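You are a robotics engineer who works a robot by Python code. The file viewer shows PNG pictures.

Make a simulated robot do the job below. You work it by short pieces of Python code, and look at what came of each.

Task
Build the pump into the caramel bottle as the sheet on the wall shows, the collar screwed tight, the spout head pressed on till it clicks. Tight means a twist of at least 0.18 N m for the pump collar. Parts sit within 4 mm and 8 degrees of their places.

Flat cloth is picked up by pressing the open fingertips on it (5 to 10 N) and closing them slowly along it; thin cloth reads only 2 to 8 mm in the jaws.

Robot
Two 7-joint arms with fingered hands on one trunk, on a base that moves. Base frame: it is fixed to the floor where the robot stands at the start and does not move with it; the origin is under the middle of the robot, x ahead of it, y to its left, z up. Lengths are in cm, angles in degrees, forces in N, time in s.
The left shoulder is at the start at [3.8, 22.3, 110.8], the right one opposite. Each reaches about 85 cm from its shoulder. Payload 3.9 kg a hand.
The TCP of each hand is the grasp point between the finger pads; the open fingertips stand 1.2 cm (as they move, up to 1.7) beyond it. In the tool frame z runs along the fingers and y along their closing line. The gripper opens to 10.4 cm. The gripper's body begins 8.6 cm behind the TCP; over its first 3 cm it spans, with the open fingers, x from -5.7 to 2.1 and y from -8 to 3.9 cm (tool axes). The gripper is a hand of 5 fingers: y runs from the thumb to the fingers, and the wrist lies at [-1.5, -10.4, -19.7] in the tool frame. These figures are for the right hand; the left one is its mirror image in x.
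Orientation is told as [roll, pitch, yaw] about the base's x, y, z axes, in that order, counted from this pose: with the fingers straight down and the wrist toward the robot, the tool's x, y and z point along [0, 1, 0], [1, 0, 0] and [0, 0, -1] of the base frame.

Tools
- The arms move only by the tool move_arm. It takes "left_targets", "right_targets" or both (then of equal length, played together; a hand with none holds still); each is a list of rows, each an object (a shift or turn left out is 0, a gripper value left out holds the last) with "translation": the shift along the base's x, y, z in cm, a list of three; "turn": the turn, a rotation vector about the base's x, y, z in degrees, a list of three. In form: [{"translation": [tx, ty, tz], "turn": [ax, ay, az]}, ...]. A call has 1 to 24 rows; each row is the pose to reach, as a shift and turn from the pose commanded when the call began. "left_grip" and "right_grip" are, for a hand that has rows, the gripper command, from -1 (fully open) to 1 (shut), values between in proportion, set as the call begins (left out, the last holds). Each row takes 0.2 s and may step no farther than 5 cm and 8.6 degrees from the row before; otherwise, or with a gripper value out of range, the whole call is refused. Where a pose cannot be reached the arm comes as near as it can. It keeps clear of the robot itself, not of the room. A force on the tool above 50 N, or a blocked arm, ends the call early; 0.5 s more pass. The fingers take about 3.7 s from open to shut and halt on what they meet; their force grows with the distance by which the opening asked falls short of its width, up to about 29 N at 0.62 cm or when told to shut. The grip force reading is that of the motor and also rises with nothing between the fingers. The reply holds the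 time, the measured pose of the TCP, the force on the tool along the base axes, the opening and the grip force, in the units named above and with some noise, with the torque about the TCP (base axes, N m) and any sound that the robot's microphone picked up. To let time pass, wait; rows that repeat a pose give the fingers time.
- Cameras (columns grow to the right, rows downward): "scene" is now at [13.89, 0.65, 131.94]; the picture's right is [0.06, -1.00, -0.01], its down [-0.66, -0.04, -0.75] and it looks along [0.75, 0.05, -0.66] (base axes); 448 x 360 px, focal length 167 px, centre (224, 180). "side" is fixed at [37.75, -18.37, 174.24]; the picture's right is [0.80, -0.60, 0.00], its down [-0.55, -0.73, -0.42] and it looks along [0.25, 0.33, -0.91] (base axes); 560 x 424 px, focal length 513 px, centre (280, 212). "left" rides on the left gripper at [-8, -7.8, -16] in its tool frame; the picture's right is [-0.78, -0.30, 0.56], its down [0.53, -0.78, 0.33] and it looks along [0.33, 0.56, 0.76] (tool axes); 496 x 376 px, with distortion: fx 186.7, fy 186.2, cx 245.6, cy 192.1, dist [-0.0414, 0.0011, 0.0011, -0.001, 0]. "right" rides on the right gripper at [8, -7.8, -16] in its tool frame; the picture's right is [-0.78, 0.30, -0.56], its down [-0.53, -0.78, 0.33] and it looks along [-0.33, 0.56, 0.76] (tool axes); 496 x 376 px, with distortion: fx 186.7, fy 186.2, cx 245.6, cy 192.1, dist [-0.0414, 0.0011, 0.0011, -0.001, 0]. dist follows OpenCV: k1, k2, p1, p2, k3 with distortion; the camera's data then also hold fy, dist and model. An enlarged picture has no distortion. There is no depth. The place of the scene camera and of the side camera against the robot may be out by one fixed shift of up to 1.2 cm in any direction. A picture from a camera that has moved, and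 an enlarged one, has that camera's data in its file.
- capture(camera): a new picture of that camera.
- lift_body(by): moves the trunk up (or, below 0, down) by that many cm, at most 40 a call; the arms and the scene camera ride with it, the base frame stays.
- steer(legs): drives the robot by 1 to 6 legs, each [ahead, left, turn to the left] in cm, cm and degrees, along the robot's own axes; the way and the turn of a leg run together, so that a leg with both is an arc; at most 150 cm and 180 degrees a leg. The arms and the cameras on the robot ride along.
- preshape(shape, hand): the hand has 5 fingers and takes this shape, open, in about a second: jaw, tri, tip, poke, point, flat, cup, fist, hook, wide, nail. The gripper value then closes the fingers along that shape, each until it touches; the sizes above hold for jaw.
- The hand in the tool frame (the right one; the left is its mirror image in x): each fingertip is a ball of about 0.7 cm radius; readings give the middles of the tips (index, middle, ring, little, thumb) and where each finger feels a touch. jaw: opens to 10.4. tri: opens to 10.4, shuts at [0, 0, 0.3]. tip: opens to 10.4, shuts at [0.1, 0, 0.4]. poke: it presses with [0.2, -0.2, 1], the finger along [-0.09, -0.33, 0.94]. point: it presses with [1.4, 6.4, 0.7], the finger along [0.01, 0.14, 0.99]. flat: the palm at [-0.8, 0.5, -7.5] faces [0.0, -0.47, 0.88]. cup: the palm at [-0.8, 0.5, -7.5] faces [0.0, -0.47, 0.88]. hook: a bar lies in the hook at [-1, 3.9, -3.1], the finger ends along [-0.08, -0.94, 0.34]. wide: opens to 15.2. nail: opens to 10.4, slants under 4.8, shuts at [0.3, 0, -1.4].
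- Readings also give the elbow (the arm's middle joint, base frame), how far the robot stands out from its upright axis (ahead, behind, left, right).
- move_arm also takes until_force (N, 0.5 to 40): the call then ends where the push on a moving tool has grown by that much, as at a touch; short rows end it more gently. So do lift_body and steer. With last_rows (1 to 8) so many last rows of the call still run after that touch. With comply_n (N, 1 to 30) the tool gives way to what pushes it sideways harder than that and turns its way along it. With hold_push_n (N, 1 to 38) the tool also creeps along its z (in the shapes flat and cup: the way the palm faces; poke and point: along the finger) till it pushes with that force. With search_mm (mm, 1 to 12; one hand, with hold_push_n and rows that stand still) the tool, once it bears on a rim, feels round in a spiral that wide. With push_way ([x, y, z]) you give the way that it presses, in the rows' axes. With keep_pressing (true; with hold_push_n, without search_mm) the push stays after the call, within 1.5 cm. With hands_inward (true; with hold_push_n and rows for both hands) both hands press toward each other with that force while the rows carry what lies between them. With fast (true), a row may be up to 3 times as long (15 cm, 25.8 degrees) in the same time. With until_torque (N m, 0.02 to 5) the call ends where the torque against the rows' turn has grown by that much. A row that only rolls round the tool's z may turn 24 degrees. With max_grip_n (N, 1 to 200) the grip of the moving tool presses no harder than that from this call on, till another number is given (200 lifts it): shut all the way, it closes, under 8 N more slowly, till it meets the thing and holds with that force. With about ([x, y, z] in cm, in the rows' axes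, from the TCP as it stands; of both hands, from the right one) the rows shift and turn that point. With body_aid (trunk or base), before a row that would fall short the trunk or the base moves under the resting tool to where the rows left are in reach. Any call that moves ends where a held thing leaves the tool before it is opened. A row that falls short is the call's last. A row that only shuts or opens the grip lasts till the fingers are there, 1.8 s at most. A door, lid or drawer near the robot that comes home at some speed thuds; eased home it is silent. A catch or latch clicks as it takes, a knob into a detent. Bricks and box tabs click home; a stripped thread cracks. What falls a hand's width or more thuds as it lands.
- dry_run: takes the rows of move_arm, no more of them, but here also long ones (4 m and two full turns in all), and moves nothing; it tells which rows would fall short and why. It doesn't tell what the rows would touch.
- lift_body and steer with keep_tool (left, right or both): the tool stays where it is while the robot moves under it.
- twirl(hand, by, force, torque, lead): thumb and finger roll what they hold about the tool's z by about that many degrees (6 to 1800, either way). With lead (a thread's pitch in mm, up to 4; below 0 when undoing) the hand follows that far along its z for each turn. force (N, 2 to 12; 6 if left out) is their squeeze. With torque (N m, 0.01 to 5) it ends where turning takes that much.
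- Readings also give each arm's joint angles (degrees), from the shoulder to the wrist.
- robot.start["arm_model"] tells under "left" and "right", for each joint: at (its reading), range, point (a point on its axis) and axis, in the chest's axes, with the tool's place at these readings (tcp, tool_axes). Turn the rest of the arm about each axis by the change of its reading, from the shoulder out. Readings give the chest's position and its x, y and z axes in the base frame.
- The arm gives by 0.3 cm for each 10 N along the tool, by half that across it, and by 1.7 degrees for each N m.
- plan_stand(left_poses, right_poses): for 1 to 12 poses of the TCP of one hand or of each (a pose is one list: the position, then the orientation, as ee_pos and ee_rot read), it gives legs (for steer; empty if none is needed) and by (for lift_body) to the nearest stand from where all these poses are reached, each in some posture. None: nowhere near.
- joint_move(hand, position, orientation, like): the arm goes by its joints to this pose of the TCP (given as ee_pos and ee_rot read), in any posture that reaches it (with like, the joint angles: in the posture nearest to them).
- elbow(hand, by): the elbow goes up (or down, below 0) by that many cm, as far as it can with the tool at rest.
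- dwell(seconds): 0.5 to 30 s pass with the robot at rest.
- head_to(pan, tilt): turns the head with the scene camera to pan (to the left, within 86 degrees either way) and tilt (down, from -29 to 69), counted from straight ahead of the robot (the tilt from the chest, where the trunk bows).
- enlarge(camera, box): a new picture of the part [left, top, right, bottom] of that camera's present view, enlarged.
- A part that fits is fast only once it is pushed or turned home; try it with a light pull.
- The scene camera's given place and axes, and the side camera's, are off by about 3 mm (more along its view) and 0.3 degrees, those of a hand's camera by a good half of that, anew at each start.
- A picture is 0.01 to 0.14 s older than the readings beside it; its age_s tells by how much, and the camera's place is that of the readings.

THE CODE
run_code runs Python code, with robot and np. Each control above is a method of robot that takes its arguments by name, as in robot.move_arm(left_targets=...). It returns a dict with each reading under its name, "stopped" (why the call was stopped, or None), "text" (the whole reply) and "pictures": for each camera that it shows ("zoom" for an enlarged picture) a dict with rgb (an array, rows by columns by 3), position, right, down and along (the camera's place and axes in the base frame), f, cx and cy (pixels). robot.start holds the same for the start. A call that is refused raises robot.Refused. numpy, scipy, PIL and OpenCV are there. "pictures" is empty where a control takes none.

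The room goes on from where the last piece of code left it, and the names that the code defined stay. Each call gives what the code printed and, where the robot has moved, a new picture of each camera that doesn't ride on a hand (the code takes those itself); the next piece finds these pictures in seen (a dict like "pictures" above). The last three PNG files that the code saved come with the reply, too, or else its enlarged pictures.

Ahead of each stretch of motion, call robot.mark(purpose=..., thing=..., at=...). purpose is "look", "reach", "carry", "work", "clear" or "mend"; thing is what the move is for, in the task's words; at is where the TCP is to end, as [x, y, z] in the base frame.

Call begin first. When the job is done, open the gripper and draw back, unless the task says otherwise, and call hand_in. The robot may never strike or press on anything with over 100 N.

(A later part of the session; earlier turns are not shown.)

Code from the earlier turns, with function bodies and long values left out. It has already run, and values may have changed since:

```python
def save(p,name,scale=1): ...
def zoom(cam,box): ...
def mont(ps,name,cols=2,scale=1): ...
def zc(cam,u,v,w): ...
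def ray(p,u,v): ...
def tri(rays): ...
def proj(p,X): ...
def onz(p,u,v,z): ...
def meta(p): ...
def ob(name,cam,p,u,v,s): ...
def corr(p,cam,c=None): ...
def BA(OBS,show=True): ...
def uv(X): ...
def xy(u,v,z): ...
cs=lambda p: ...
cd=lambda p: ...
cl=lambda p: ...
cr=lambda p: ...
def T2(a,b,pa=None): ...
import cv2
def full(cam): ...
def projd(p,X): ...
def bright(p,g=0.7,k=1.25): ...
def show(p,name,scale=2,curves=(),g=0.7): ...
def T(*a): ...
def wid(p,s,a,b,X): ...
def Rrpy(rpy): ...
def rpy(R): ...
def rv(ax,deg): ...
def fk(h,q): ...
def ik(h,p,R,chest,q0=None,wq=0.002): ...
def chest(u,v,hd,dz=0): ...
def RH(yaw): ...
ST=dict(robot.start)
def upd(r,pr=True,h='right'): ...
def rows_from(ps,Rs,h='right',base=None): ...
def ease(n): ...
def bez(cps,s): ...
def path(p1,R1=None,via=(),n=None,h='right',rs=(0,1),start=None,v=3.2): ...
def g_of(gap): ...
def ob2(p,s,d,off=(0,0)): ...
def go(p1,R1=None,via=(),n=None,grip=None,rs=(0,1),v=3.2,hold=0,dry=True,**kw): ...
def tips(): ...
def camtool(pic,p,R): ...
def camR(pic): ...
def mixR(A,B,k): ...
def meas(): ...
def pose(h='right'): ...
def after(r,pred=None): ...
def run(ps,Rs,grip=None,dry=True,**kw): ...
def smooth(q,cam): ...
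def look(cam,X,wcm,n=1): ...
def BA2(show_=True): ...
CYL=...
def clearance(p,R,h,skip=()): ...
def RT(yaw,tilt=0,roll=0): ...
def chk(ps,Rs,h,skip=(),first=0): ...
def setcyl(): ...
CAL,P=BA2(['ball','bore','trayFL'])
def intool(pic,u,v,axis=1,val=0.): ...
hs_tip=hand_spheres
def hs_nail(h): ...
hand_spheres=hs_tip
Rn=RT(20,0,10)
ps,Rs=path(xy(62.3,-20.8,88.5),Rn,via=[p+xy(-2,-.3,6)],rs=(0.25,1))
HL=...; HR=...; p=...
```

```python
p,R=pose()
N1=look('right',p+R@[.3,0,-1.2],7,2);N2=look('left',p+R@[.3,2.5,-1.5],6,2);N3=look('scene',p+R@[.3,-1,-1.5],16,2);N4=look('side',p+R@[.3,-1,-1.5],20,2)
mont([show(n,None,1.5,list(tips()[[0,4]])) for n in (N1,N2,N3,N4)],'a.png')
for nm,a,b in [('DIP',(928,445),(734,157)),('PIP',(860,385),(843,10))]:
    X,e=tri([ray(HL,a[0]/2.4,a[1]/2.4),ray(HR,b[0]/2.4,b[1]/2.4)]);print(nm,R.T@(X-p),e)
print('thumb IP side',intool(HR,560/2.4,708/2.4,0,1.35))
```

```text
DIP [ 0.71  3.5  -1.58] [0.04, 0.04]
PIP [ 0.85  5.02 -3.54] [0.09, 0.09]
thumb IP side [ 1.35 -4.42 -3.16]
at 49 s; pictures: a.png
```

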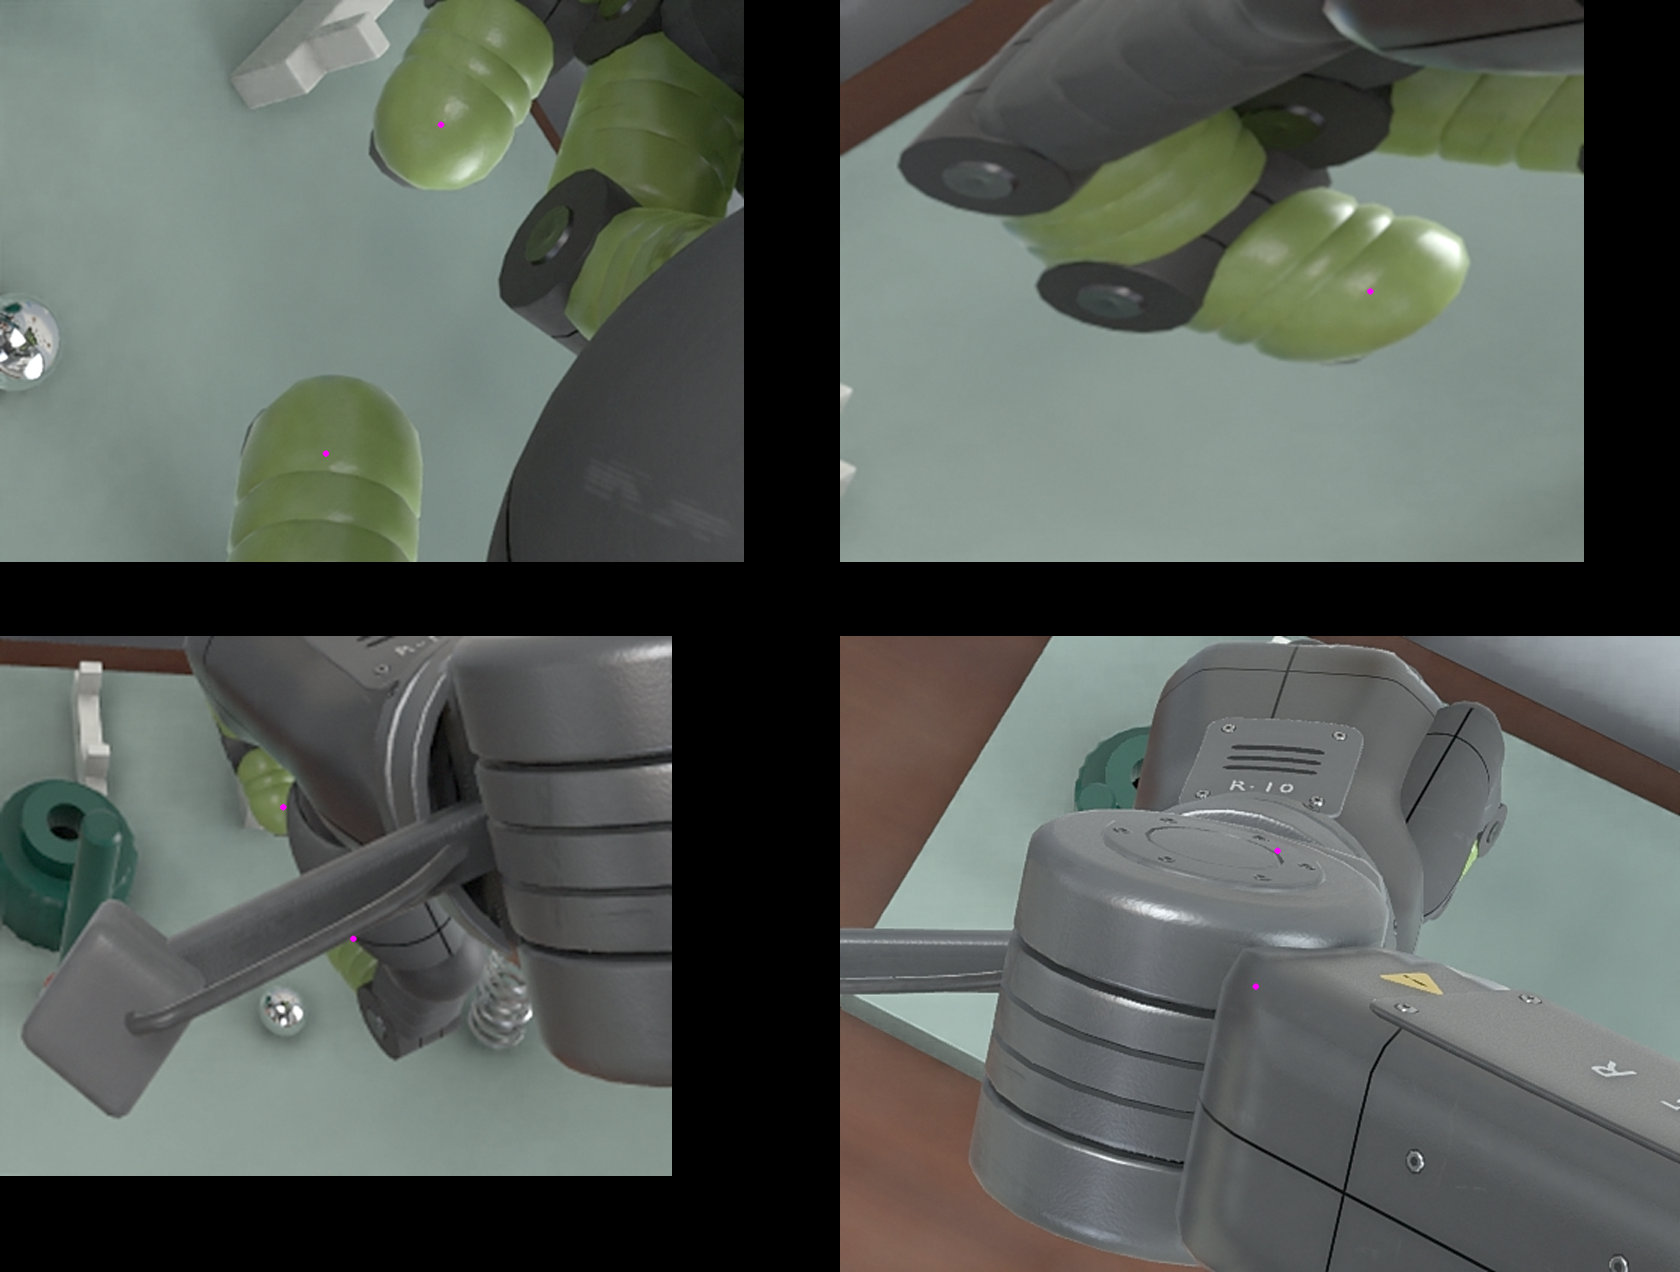

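```python
for x in (-5.0,-5.4,-5.8): print('little hub',intool(N4,(1493-840)/1.5,(830-636)/1.5,0,x))
print('mid DIP',intool(HR,800/2.4,368/2.4,0,-0.05),'mid PIP',R.T@(tri([ray(HL,1022/2.4,358/2.4),ray(HR,866/2.4,185/2.4)])[0]-p))
def hs_nail(h):
    S=hs_tip(h);out=[]
    ch=[[((.25,h,-1.4),.75),((-.15,h+1.75,-1.6),1.0),((-.05,h+3.2,-3.55),1.2),((.6,2.5,-6.8),1.5),((.9,-1,-10),1.5)],
        [((.3,-h,-1.45),.8),((.3,-h-2.6,-3.1),1.2),((0,-2.3-.5*h,-6),1.8),((.3,-3,-9.5),2.1)]]
    for c in ch:
        for (a,ra),(b,rb) in zip(c[:-1],c[1:]):
            for t in np.linspace(0,1,5): out.append(np.r_[np.array(a)*(1-t)+np.array(b)*t,ra*(1-t)+rb*t])
    S[:len(out)]=out;return S
hand_spheres=hs_nail
for yaw in range(10,41,5):
    print(yaw,[clearance(xy(63.42,-20.6,80.35)-RT(yaw,0,r)@[.27,0,-1.42],RT(yaw,0,r),1.8)[:3] for r in (5,10,14)])
ob2(HR,2.4,{'ball':(397,449),'piston top':(497,33)})
CAL,P=BA2(['ball','bore','trayFL','piston top'])
```

```text
little hub [-5.    2.13 -2.59]
little hub [-5.4   0.44 -6.17]
little hub [-5.8  -1.24 -9.75]
mid DIP [-0.05  0.13 -3.36] mid PIP [-0.29  2.99 -3.3 ]
10 [[('spring', -0.05), ('cr11', 0.15), ('cr10', 0.35)], [('cr11', 0.27), ('spring', 0.29), ('cr10', 0.42)], [('cr11', 0.37), ('cr10', 0.47), ('spring', 0.59)]]
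15 [[('spring', 0.07), ('cr11', 0.45), ('cr10', 0.56)], [('spring', 0.37), ('cr11', 0.6), ('cr10', 0.63)], [('spring', 0.67), ('cr10', 0.69), ('cr11', 0.72)]]
20 [[('spring', 0.26), ('cr11', 0.81), ('cr10', 0.82)], [('spring', 0.52), ('cr10', 0.91), ('collar', 0.96)], [('spring', 0.78), ('collar', 0.82), ('cr10', 0.98)]]
25 [[('spring', 0.51), ('collar', 0.73), ('cr10', 1.12)], [('collar', 0.56), ('spring', 0.71), ('boss', 1.03)], [('collar', 0.42), ('boss', 0.84), ('spring', 0.94)]]
30 [[('collar', 0.34), ('spring', 0.78), ('boss', 0.92)], [('collar', 0.18), ('boss', 0.71), ('spring', 0.94)], [('collar', 0.05), ('boss', 0.54), ('piston', 1.12)]]
35 [[('collar', -0.02), ('boss', 0.5), ('spring', 1.07)], [('collar', -0.15), ('boss', 0.33), ('spring', 1.19)], [('collar', -0.25), ('boss', 0.2), ('piston', 0.98)]]
40 [[('collar', -0.3), ('boss', 0.11), ('cr01', 1.25)], [('collar', -0.4), ('boss', -0.05), ('piston', 1.15)], [('collar', -0.49), ('boss', -0.17), ('piston', 0.82)]]
rms 1.013434547141744 base [ 0.09 -0.03 -0.01] lastN [-0.03 -0.02 -0.01  0.   -0.01 -0.  ]
[[ 0.47 -0.27 -0.61  0.14 -0.16  0.17]
 [ 0.38 -1.01  0.41  0.16  0.3  -0.03]
 [ 0.06  0.2   0.05  0.06  0.01  0.06]
 [ 0.03 -0.05 -0.22 -0.19 -0.06 -0.11]]
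ball [ 63.42 -20.55  80.15] [0.04 0.05 0.1 ]
bore [ 61.03   3.77 103.76] [0.05 0.07 0.06]
piston top [ 63.44 -15.07  87.9 ] [0.04 0.05 0.08]
trayFL [ 58.98 -10.07  79.64] [0.05 0.06 0.11]
at 49 s; pictures: none, as the robot has not moved
```

```python
Rn=RT(21,0,10);BALL=xy(63.42,-20.57,80.1)
pb=BALL-Rn@[.27,-.03,-1.42]
go(pb+[0,0,1.6],Rn,via=[pb+[0,0,5]],n=6,v=2)
go(pb+[0,0,-0.1],Rn,n=8,until_force=2.5)
p,R=pose()
HR=look('right',p+R@[.3,0,-1.2],8,1);HS=look('scene',BALL+[0,0,2],20,1)
mont([show(HR,None,1.8,[BALL,p+R@[.27,-.03,-1.42]]),show(HS,None,1.8)],'a.png');print(uv(tips()[[0,4]]))
```

```text
t 50.6 stop None | uvz [ 63.49 -21.    80.27] rpy [-9.9  -0.1  21.05] F [1.16 0.14 0.3 ] M [-0.01  0.    0.02] gap 2.2 grip 0.1 elb [ 44. -46. 118.] q [  82.   35. -124.  101.   24.  -48.   82.]
    {"right joints allow a turn about the tool's z of": [140.0, -30.0]}
   EST [ 63.61 -21.04  80.34] [-9.99 -0.04 20.99] innov [-0.09  0.   -0.04] tips [0.23, 1.77, -1.4] [0.3, -1.83, -1.45]
t 52.8 stop stopped in row 8 (right hand): the force on the tool changed by as much as was asked; the commanded pose now lies on the row's line, as far along as the tool got | uvz [ 63.53 -21.02  79.13] rpy [-9.8  -0.2  21.05] F [-0.63  0.06  0.4 ] M [ 0.01 -0.03 -0.02] gap 2.21 grip 0.1 elb [ 45. -45. 117.] q [  81.   34. -124.  100.   22.  -48.   83.]
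    {'right_touch': [[0.64, 1.37, -0.71], None, None, None, None], "right joints allow a turn about the tool's z of": [150.0, -40.0], 'stopped in row 8 (right hand)': "the force on the tool changed by as much as was asked; the commanded pose now lies on the row's line, as far along as the tool got"}
   EST [ 63.56 -21.05  79.09] [-9.93 -0.19 21.03] innov [-0.07 -0.01  0.44] tips [0.23, 1.77, -1.4] [0.3, -1.83, -1.45]
[[ 65.04 -19.98  80.44]
 [ 61.65 -21.2   80.46]]
at 53 s; pictures: scene, side, a.png
```

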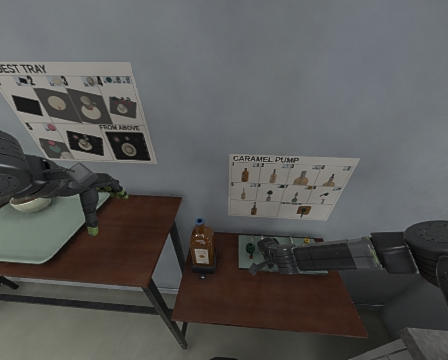

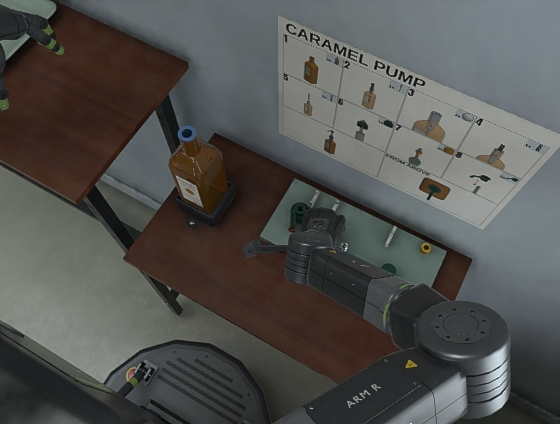

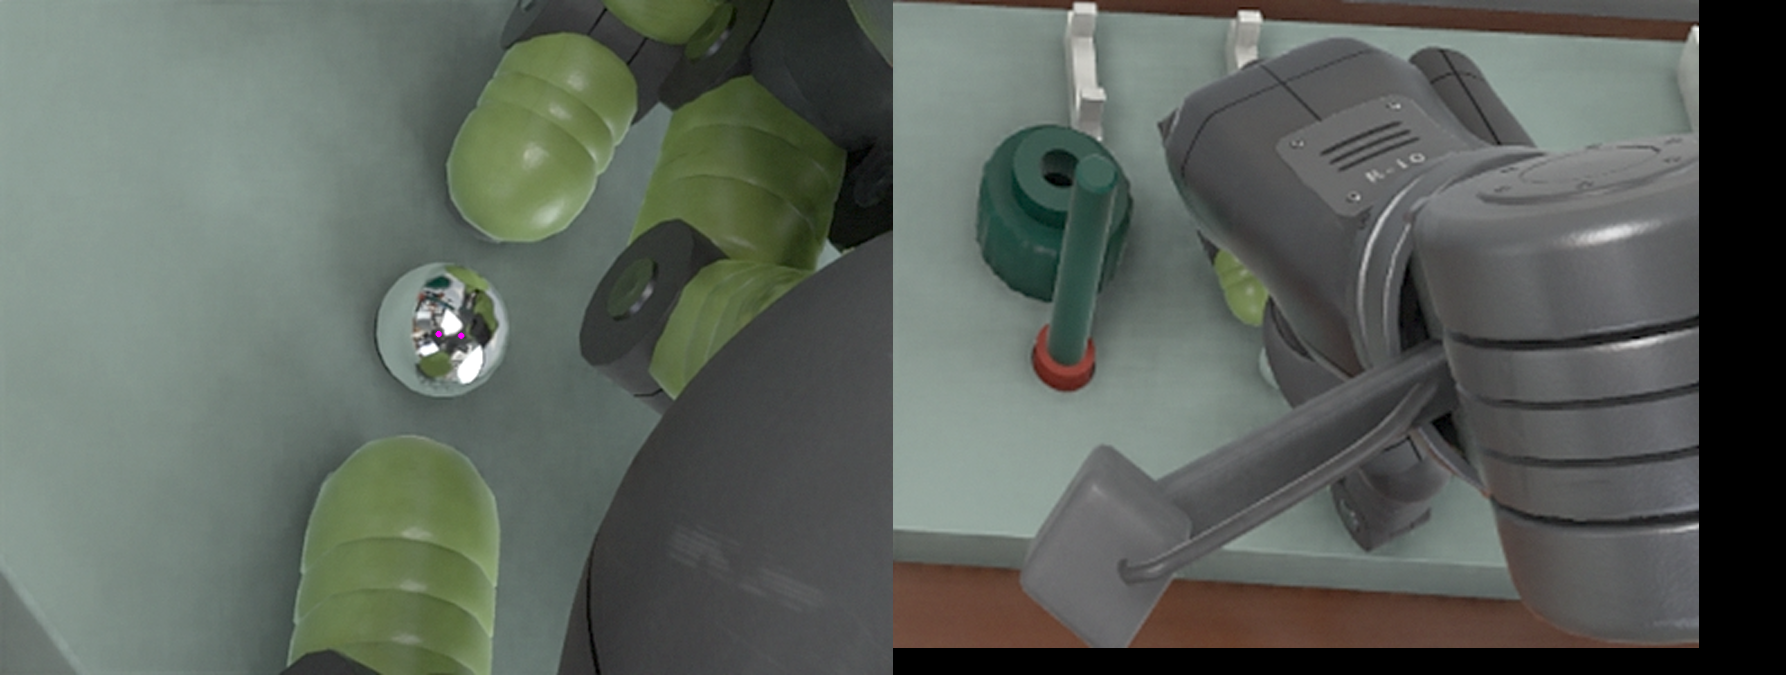

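```python
p,R=pose()
b=onz(HR,442.5/1.8,330/1.8,80.15);print(uv(b),uv(p+R@[.27,-.03,-1.42]))
d=b-(p+R@[.29,-.03,-1.42]);d[2]=0;print(uv(d))
run([p+d]*3,[R]*3,hold_push_n=3,push_way=[0,0,-1])
p,R=pose()
run([p]*3,[R]*3,grip=1,max_grip_n=5,hold_push_n=3,push_way=[0,0,-1])
p,R=pose()
H0=look('right',p+R@[.3,0,-1.2],6,1)
show(H0,'a.png',2,[p+R@[.27,-.03,-1.42]]);
```

```text
[ 63.44 -20.55  80.15] [ 63.35 -20.58  80.44]
[0.1  0.02 0.  ]
t 53.6 stop None | uvz [ 63.7  -20.86  78.94] rpy [-9.9  -0.2  21.05] F [-0.47  0.43  2.5 ] M [ 0.02 -0.03  0.  ] gap 2.2 grip 0.0 elb [ 45. -45. 117.] q [  81.   34. -124.   99.   22.  -48.   83.]
    {'left_mean force': [-0.06, 0.08, 0.16], 'right_mean force': [-0.35, -0.13, 2.45], 'right_touch': [[0.62, 1.4, -0.73], None, None, None, None], "right joints allow a turn about the tool's z of": [150.0, -40.0]}
   EST [ 63.66 -20.92  79.  ] [-9.98 -0.17 20.93] innov None tips [0.29, 1.78, -1.36] [0.3, -1.83, -1.45]
t 55.5 stop None | uvz [ 63.82 -20.96  78.94] rpy [-10.    -0.2   20.85] F [0.17 0.14 3.6 ] M [ 0.03  0.03 -0.04] gap 0.78 grip 5.1 elb [ 45. -45. 117.] q [  81.   34. -124.   99.   22.  -47.   83.]
    {'left_mean force': [0.14, 0.0, 0.02], 'right_mean force': [0.98, 0.78, 2.35], 'right_touch': [[0.51, 0.6, -1.14], None, None, None, [0.39, -0.71, -1.34]], "right joints allow a turn about the tool's z of": [150.0, -40.0]}
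   EST [ 63.83 -21.    78.94] [-10.    -0.2   20.86] innov None tips [0.41, 1.04, -1.43] [0.18, -1.27, -1.47]
at 56 s; pictures: scene, side, a.png
```

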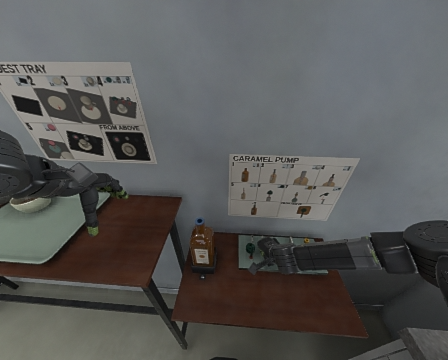

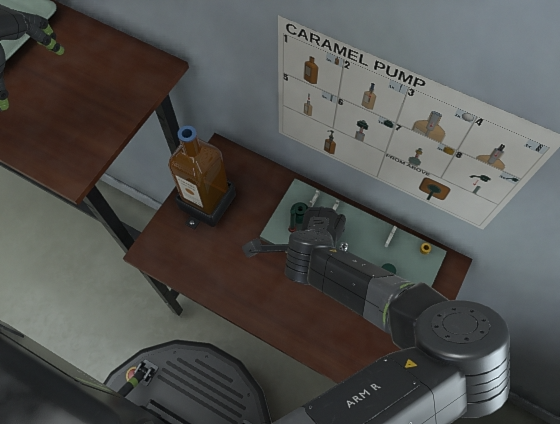

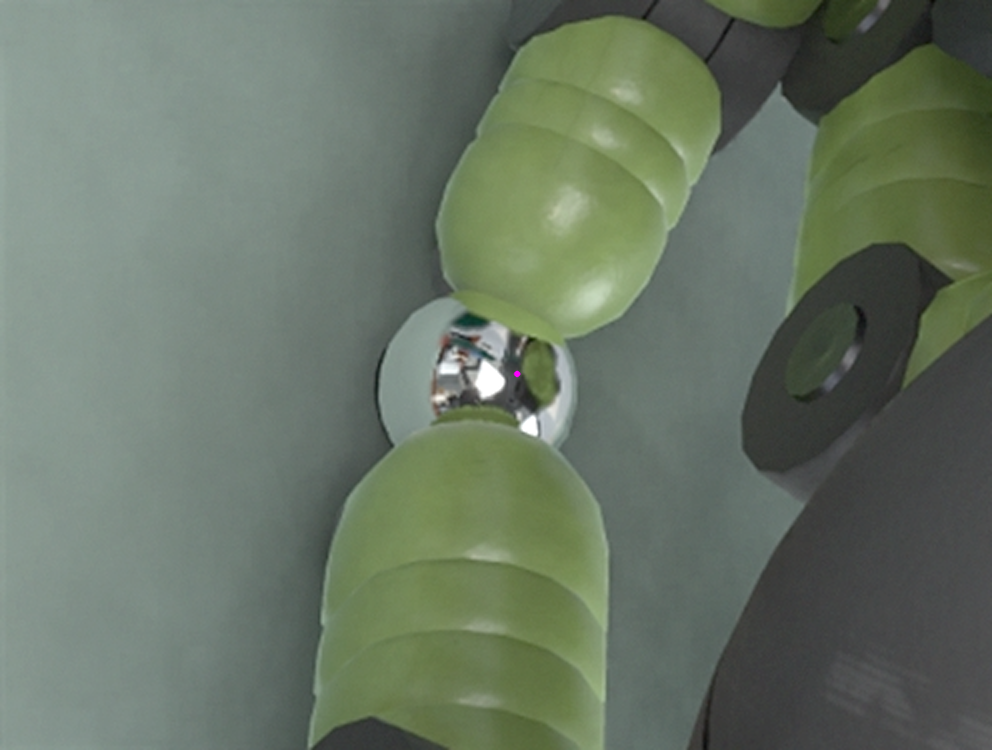

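```python
robot.mark(purpose='carry',thing='ball',at=(P['bore']+[0,0,-0.5]).tolist())
p,R=pose()
run([p+[0,0,z] for z in (.25,.6)],[R]*2)
p,R=pose()
H1=look('right',p+R@[.3,0,-1.2],6,1)
mont([show(H0,None,1.6),show(H1,None,1.6)],'a.png')
```

```text
t 56.4 stop None | uvz [ 63.71 -21.    79.33] rpy [-10.    -0.1   20.85] F [ 0.2  -0.53  0.4 ] M [ 0.01 -0.03 -0.01] gap 0.79 grip 2.9 elb [ 44. -45. 118.] q [  81.   34. -124.  100.   23.  -48.   82.]
    {'right_touch': [[0.39, 0.43, -1.28], None, None, None, [0.34, -0.7, -1.35]], "right joints allow a turn about the tool's z of": [140.0, -40.0]}
   EST [ 63.75 -21.03  79.45] [-10.01  -0.14  20.86] innov [-0.14 -0.05 -0.17] tips [0.41, 1.04, -1.43] [0.31, -1.25, -1.46]
at 56 s; pictures: scene, side, a.png
```

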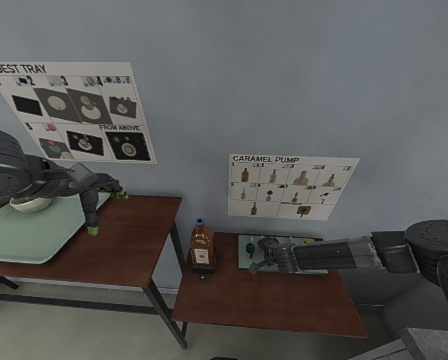

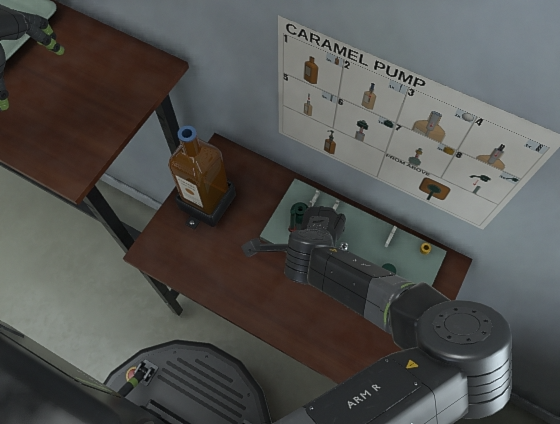

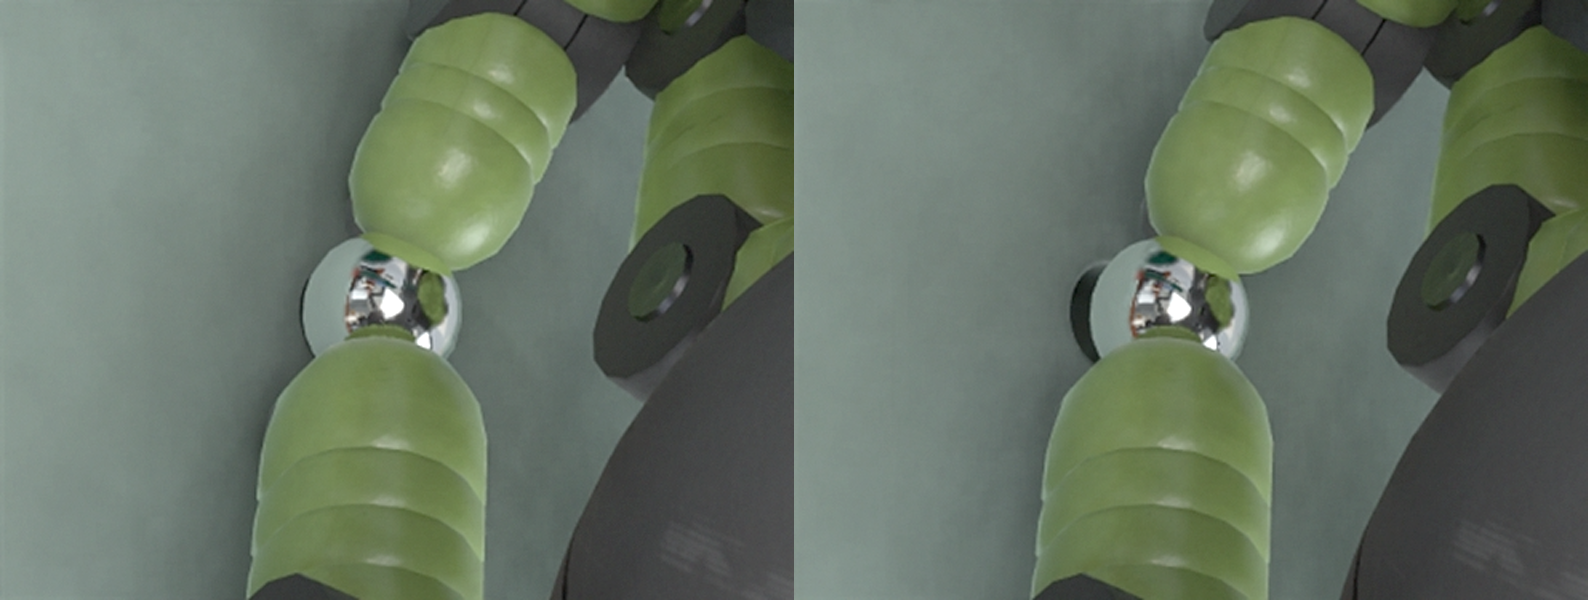

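```python
def shift_between(a,b,box):
    x0,y0,x1,y1=box
    A=cv2.cvtColor(np.array(a['rgb']).astype(np.uint8),cv2.COLOR_RGB2GRAY);B=cv2.cvtColor(np.array(b['rgb']).astype(np.uint8),cv2.COLOR_RGB2GRAY)
    m=cv2.matchTemplate(B,A[y0:y1,x0:x1],cv2.TM_CCOEFF_NORMED);_,mx,_,l=cv2.minMaxLoc(m)
    return l[0]-x0,l[1]-y0,round(mx,2)
p,R=pose()
run([p+[0,0,z] for z in (.2,.45,.7,1.0)],[R]*4)
p,R=pose()
H2=look('right',p+R@[.3,0,-1.2],6,1)
s=shift_between(H1,H2,(195,170,275,208));print(s)
mont([show(H1,None,1.6),show(H2,None,1.6)],'a.png')
BT=np.array([.37,-.1,-1.2]);BORE=P['bore'].copy()
Rg=RT(42,0,0)
ps,Rs=path(BORE+[0,0,1.6]-Rg@BT,Rg,via=[p+[0,0,16],p+xy(-1,0,34),BORE+xy(0,-5,7)],rs=(.2,.9),n=24)
ok=chk(ps,Rs,1.2)>0.3
if ok and abs(s[0])<=2 and abs(s[1])<=2:
    run(ps,Rs)
    p,R=pose()
    H3=look('right',p+R@[.3,0,-1.2],6,1);print(shift_between(H1,H3,(195,170,275,208)))
    K=[look(c,BORE+[0,0,1],6,1) for c in ('scene','side','left','right')]
    mont([show(k,None,1.4,[BORE,p+R@BT]) for k in K],'b.png',2)
```

```text
t 57.7 stop None | uvz [ 63.61 -21.01  80.42] rpy [-10.    -0.3   20.85] F [-0.68  0.19  0.1 ] M [ 0.02  0.   -0.01] gap 0.8 grip 2.6 elb [ 44. -46. 118.] q [  83.   35. -124.  101.   24.  -48.   82.]
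    {'right_touch': [[0.47, 0.36, -1.3], None, None, None, [0.43, -0.66, -1.33]], "right joints allow a turn about the tool's z of": [140.0, -30.0]}
   EST [ 63.72 -21.02  80.45] [-10.01  -0.18  20.86] innov [-0.08  0.04 -0.01] tips [0.41, 1.04, -1.43] [0.31, -1.25, -1.46]
(0, 0, 0.97)
rows 24 min clearance (('neck', 0.79), 23)
t 63.0 stop None | uvz [ 61.35   3.58 104.11] rpy [ 0.1   0.   41.85] F [-0.59  0.15 -0.5 ] M [-0.03 -0.02  0.02] gap 0.71 grip 2.9 elb [ 48. -33. 133.] q [ 108.   12. -109.   98.   74.  -47.   56.]
    {'right_touch': [[0.38, 0.37, -1.25], None, None, None, [0.28, -0.7, -1.26]], "right joints allow a turn about the tool's z of": [120.0, -120.0]}
   EST [ 61.34   3.58 104.13] [ 0.04 -0.   41.96] innov [-0.04  0.05 -0.08] tips [0.33, 0.84, -1.44] [0.31, -1.25, -1.46]
(-2, 2, 0.59)
at 63 s; pictures: scene, side, a.png, b.png
```

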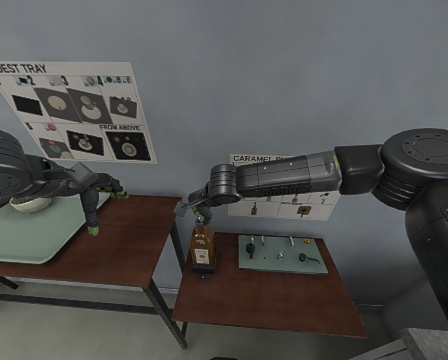

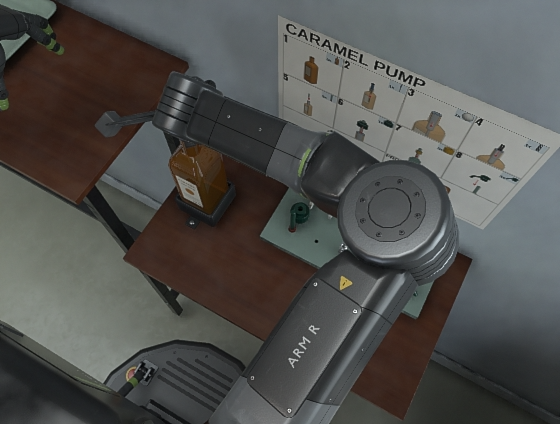

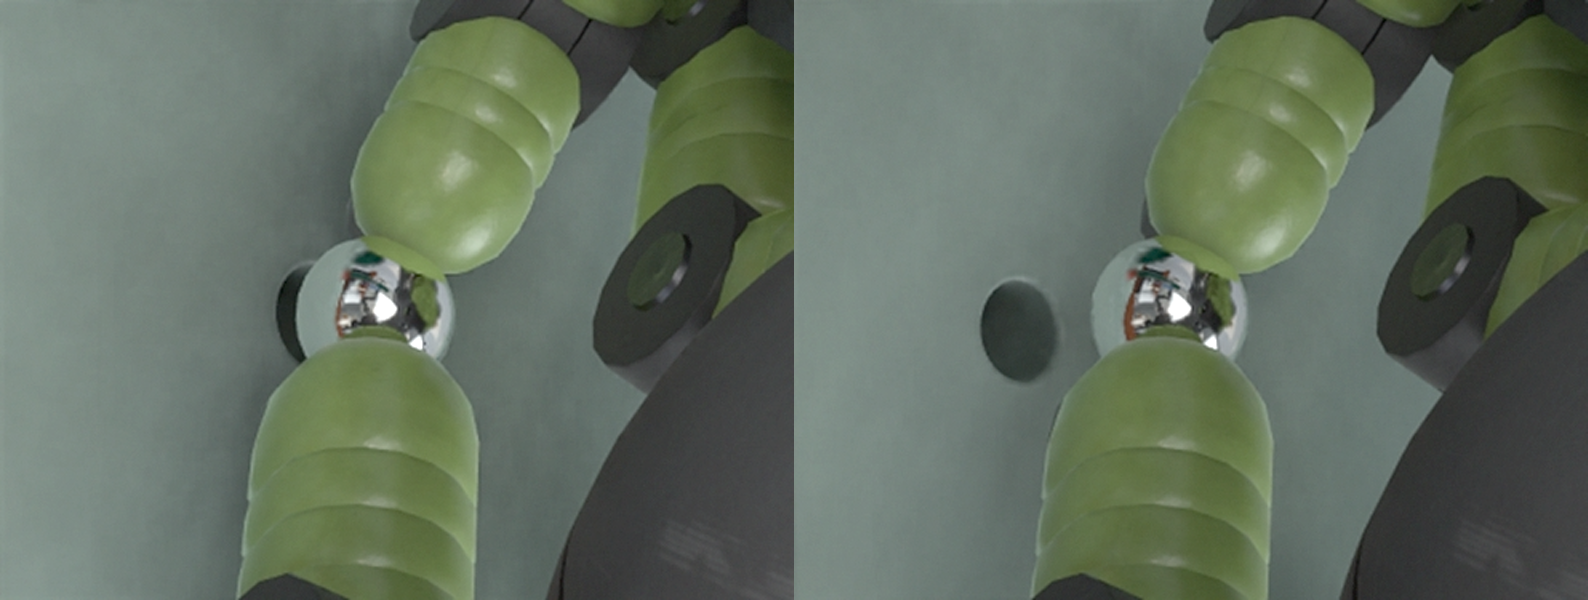

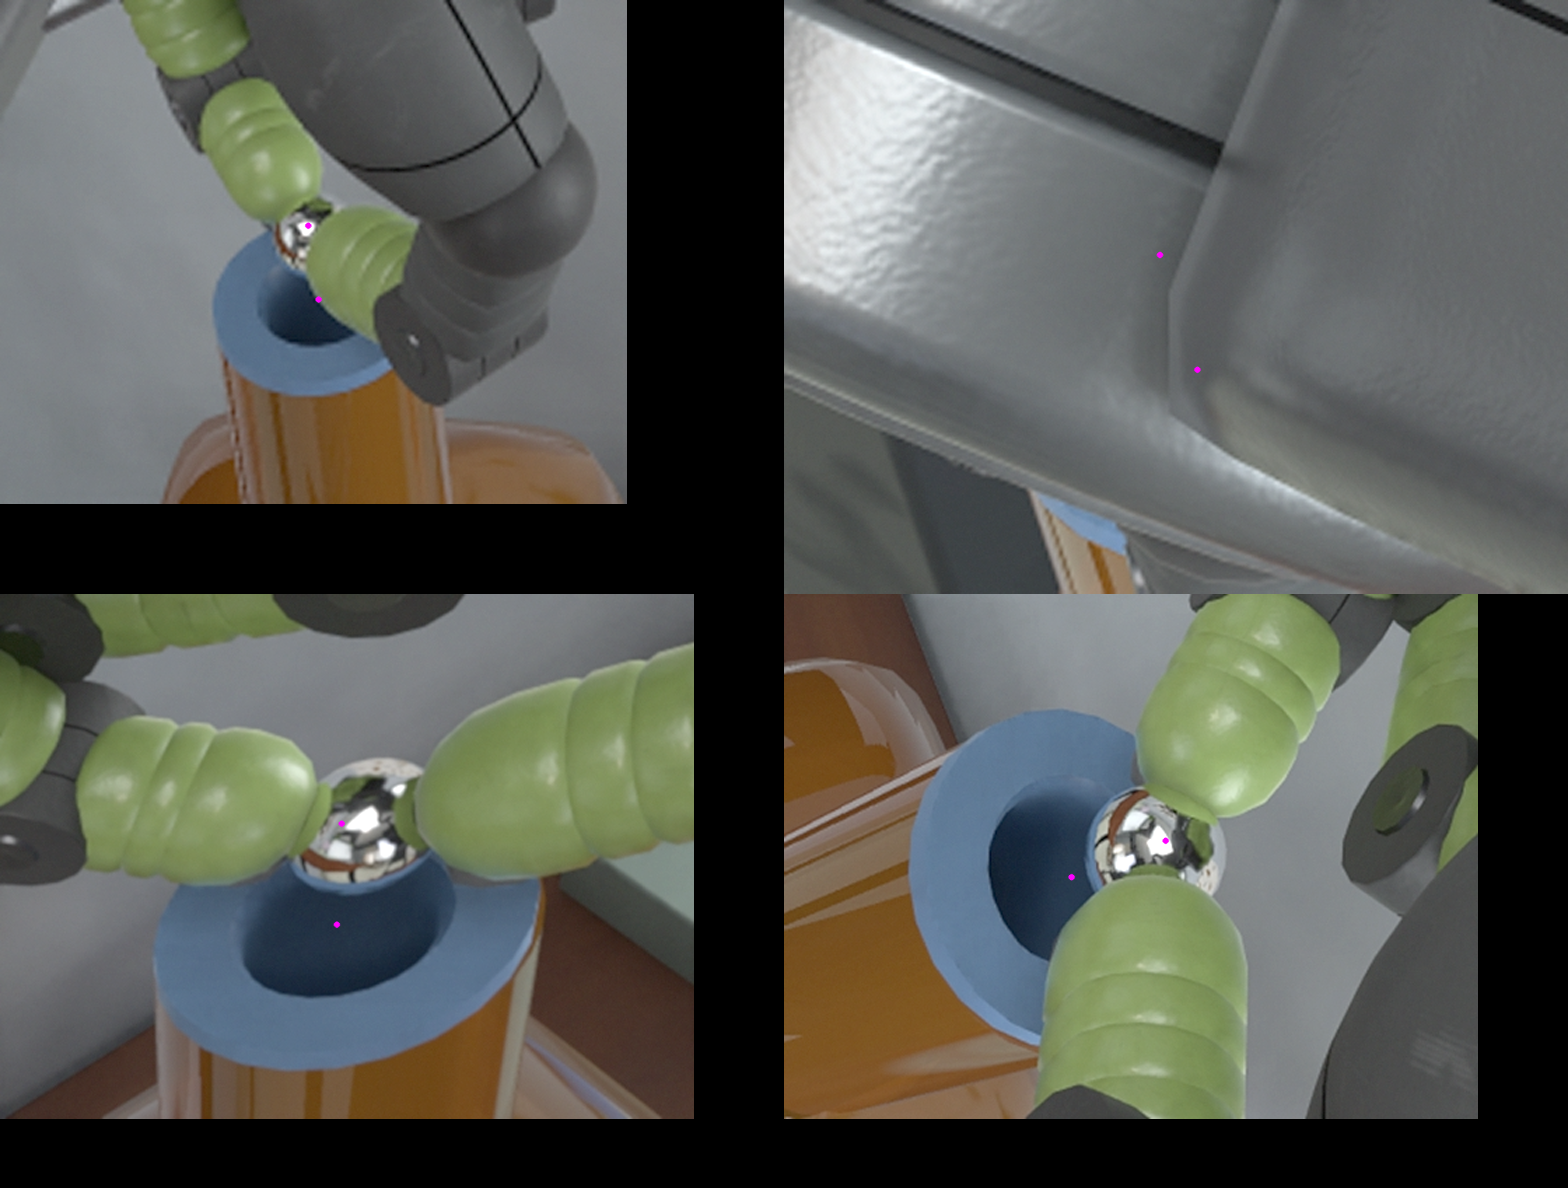

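```python
b,e1=T((K[0],1.4,309,235),(K[2],1.4,364,826-594),(K[3],1.4,1157-784,857-594))
h,e2=T((K[0],1.4,316,299),(K[2],1.4,345,928-594),(K[3],1.4,1068-784,873-594))
print(b,e1,h,e2)
d=h-b;assert np.hypot(d[0],d[1])<0.5
p,R=pose()
go(p+xy(d[0],d[1],-0.8),R,n=4,until_force=2.5)
p,R=pose()
K=[look(c,BORE+[0,0,.5],6,1) for c in ('scene','left','right')]
mont([show(k,None,1.1,[BORE]) for k in K],'a.png',3)
```

```text
[ 60.82   3.72 105.39] [0.02, 0.01, 0.02] [ 60.91   3.8  103.88] [0.03, 0.03, 0.03]
t 64.1 stop None | uvz [ 61.47   3.58 103.21] rpy [ 0.1   0.   41.85] F [-0.29  1.55  0.2 ] M [0.02 0.01 0.  ] gap 0.71 grip 2.6 elb [ 48. -33. 132.] q [ 107.   11. -110.   98.   73.  -47.   57.]
    {'right_touch': [[0.4, 0.36, -1.21], None, None, None, [0.29, -0.8, -1.29]], "right joints allow a turn about the tool's z of": [120.0, -120.0]}
   EST [ 61.44   3.63 103.31] [ 0.04 -0.01 41.9 ] innov [ 0.02 -0.1  -0.06] tips [0.33, 0.84, -1.44] [0.31, -1.25, -1.46]
at 64 s; pictures: scene, side, a.png
```

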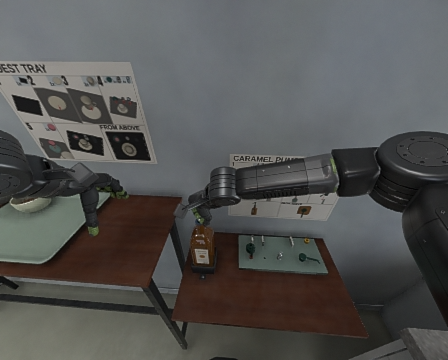

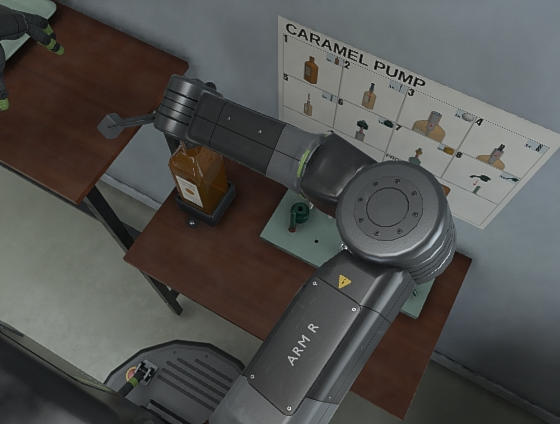

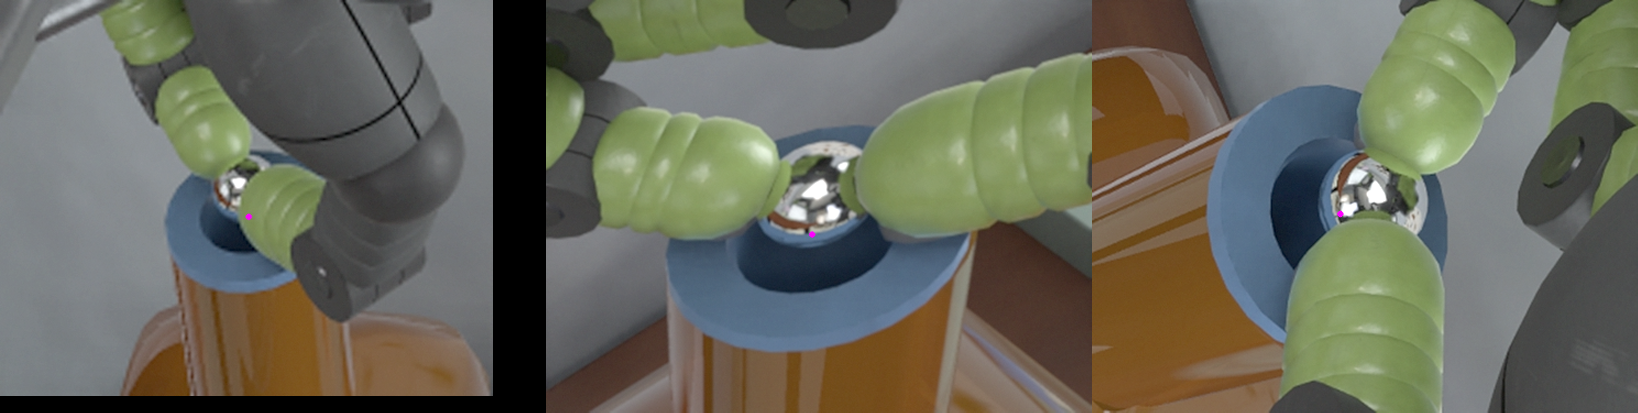

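```python
p,R=pose()
robot.mark(purpose='clear',thing='ball',at=(p+[0,0,4]).tolist())
r=run([p],[R],grip=g_of(2.2),max_grip_n=30)
go(p+xy(0,-0.8,4),R,n=5)
K=[look(c,BORE+[0,0,-3],14,2) for c in ('scene','left','right')]
mont([show(k,None,1.1) for k in K],'a.png',3)
```

```text
t 65.6 stop None | uvz [ 61.48   3.56 103.23] rpy [ 0.1   0.   41.85] F [ 0.24 -0.44  1.1 ] M [ 0.02 -0.01 -0.04] gap 2.19 grip 0.0 elb [ 48. -33. 132.] q [ 107.   11. -110.   98.   73.  -47.   57.]
    {'left_mean force': [-0.15, 0.18, -0.09], 'right_mean force': [0.13, -0.05, -0.25], "right joints allow a turn about the tool's z of": [120.0, -120.0], 'heard': 'thud'}
   EST [ 61.44   3.61 103.31] [ 0.04 -0.02 41.86] innov [ 0.02 -0.08 -0.02] tips [0.2, 1.86, -1.28] [0.3, -1.83, -1.51]
t 67.0 stop None | uvz [ 61.34   2.84 107.36] rpy [ 0.1  -0.1  42.35] F [ 0.38  0.6  -0.4 ] M [-0.01  0.   -0.02] gap 2.19 grip 0.0 elb [ 47. -34. 134.] q [ 111.   13. -107.   99.   79.  -48.   52.]
    {"right joints allow a turn about the tool's z of": [130.0, -120.0]}
   EST [ 61.43   2.84 107.34] [ 0.05 -0.01 42.03] innov [-0.02  0.04  0.11] tips [0.2, 1.86, -1.28] [0.3, -1.83, -1.51]
at 67 s; pictures: scene, side, a.png
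```

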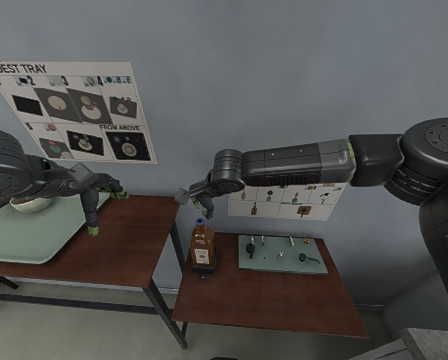

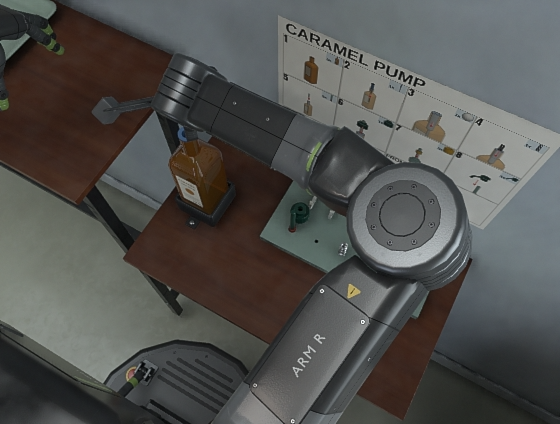

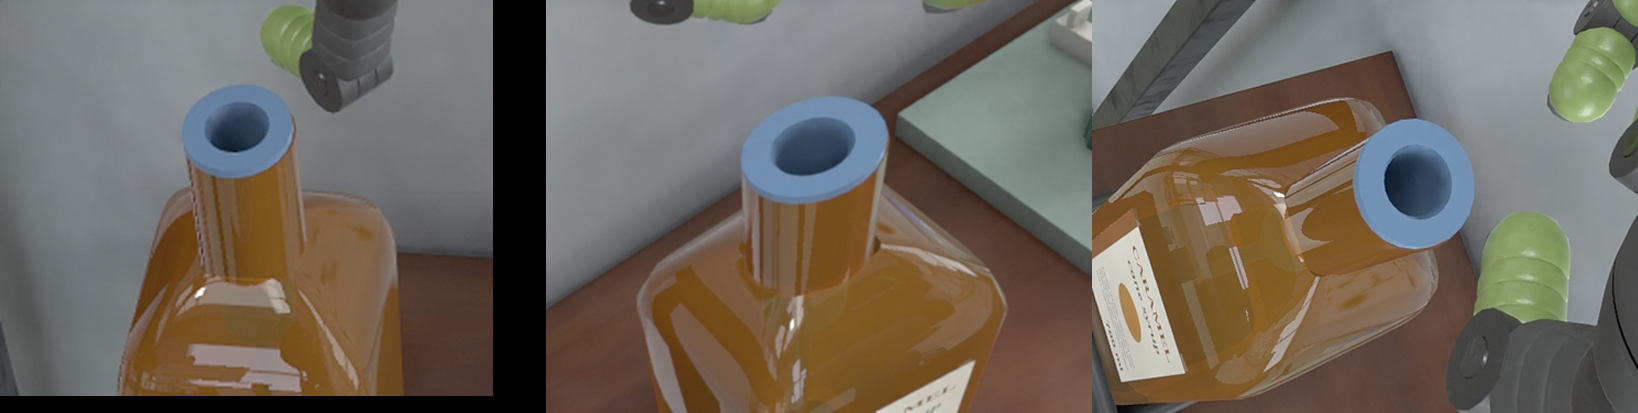

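```python
Kb=[look(c,BORE,5,2) for c in ('scene','left','right')]
Q1=look('scene',xy(58,-15,78),70,2);Q2=look('right',xy(55,2,78),45,2);Q3=look('left',xy(55,-3,78),40,2)
show(Q1,'a.png',2.5);mont([show(Q2,None,1.6),show(Q3,None,1.6),cv2.resize(bright(full('right')),None,fx=1.6,fy=1.6),cv2.resize(bright(full('side')),None,fx=1.4,fy=1.4)],'b.png')
mont([show(k,None,1.1) for k in Kb],'c.png',3)
```

```text
at 67 s; pictures: a.png, b.png, c.png
```

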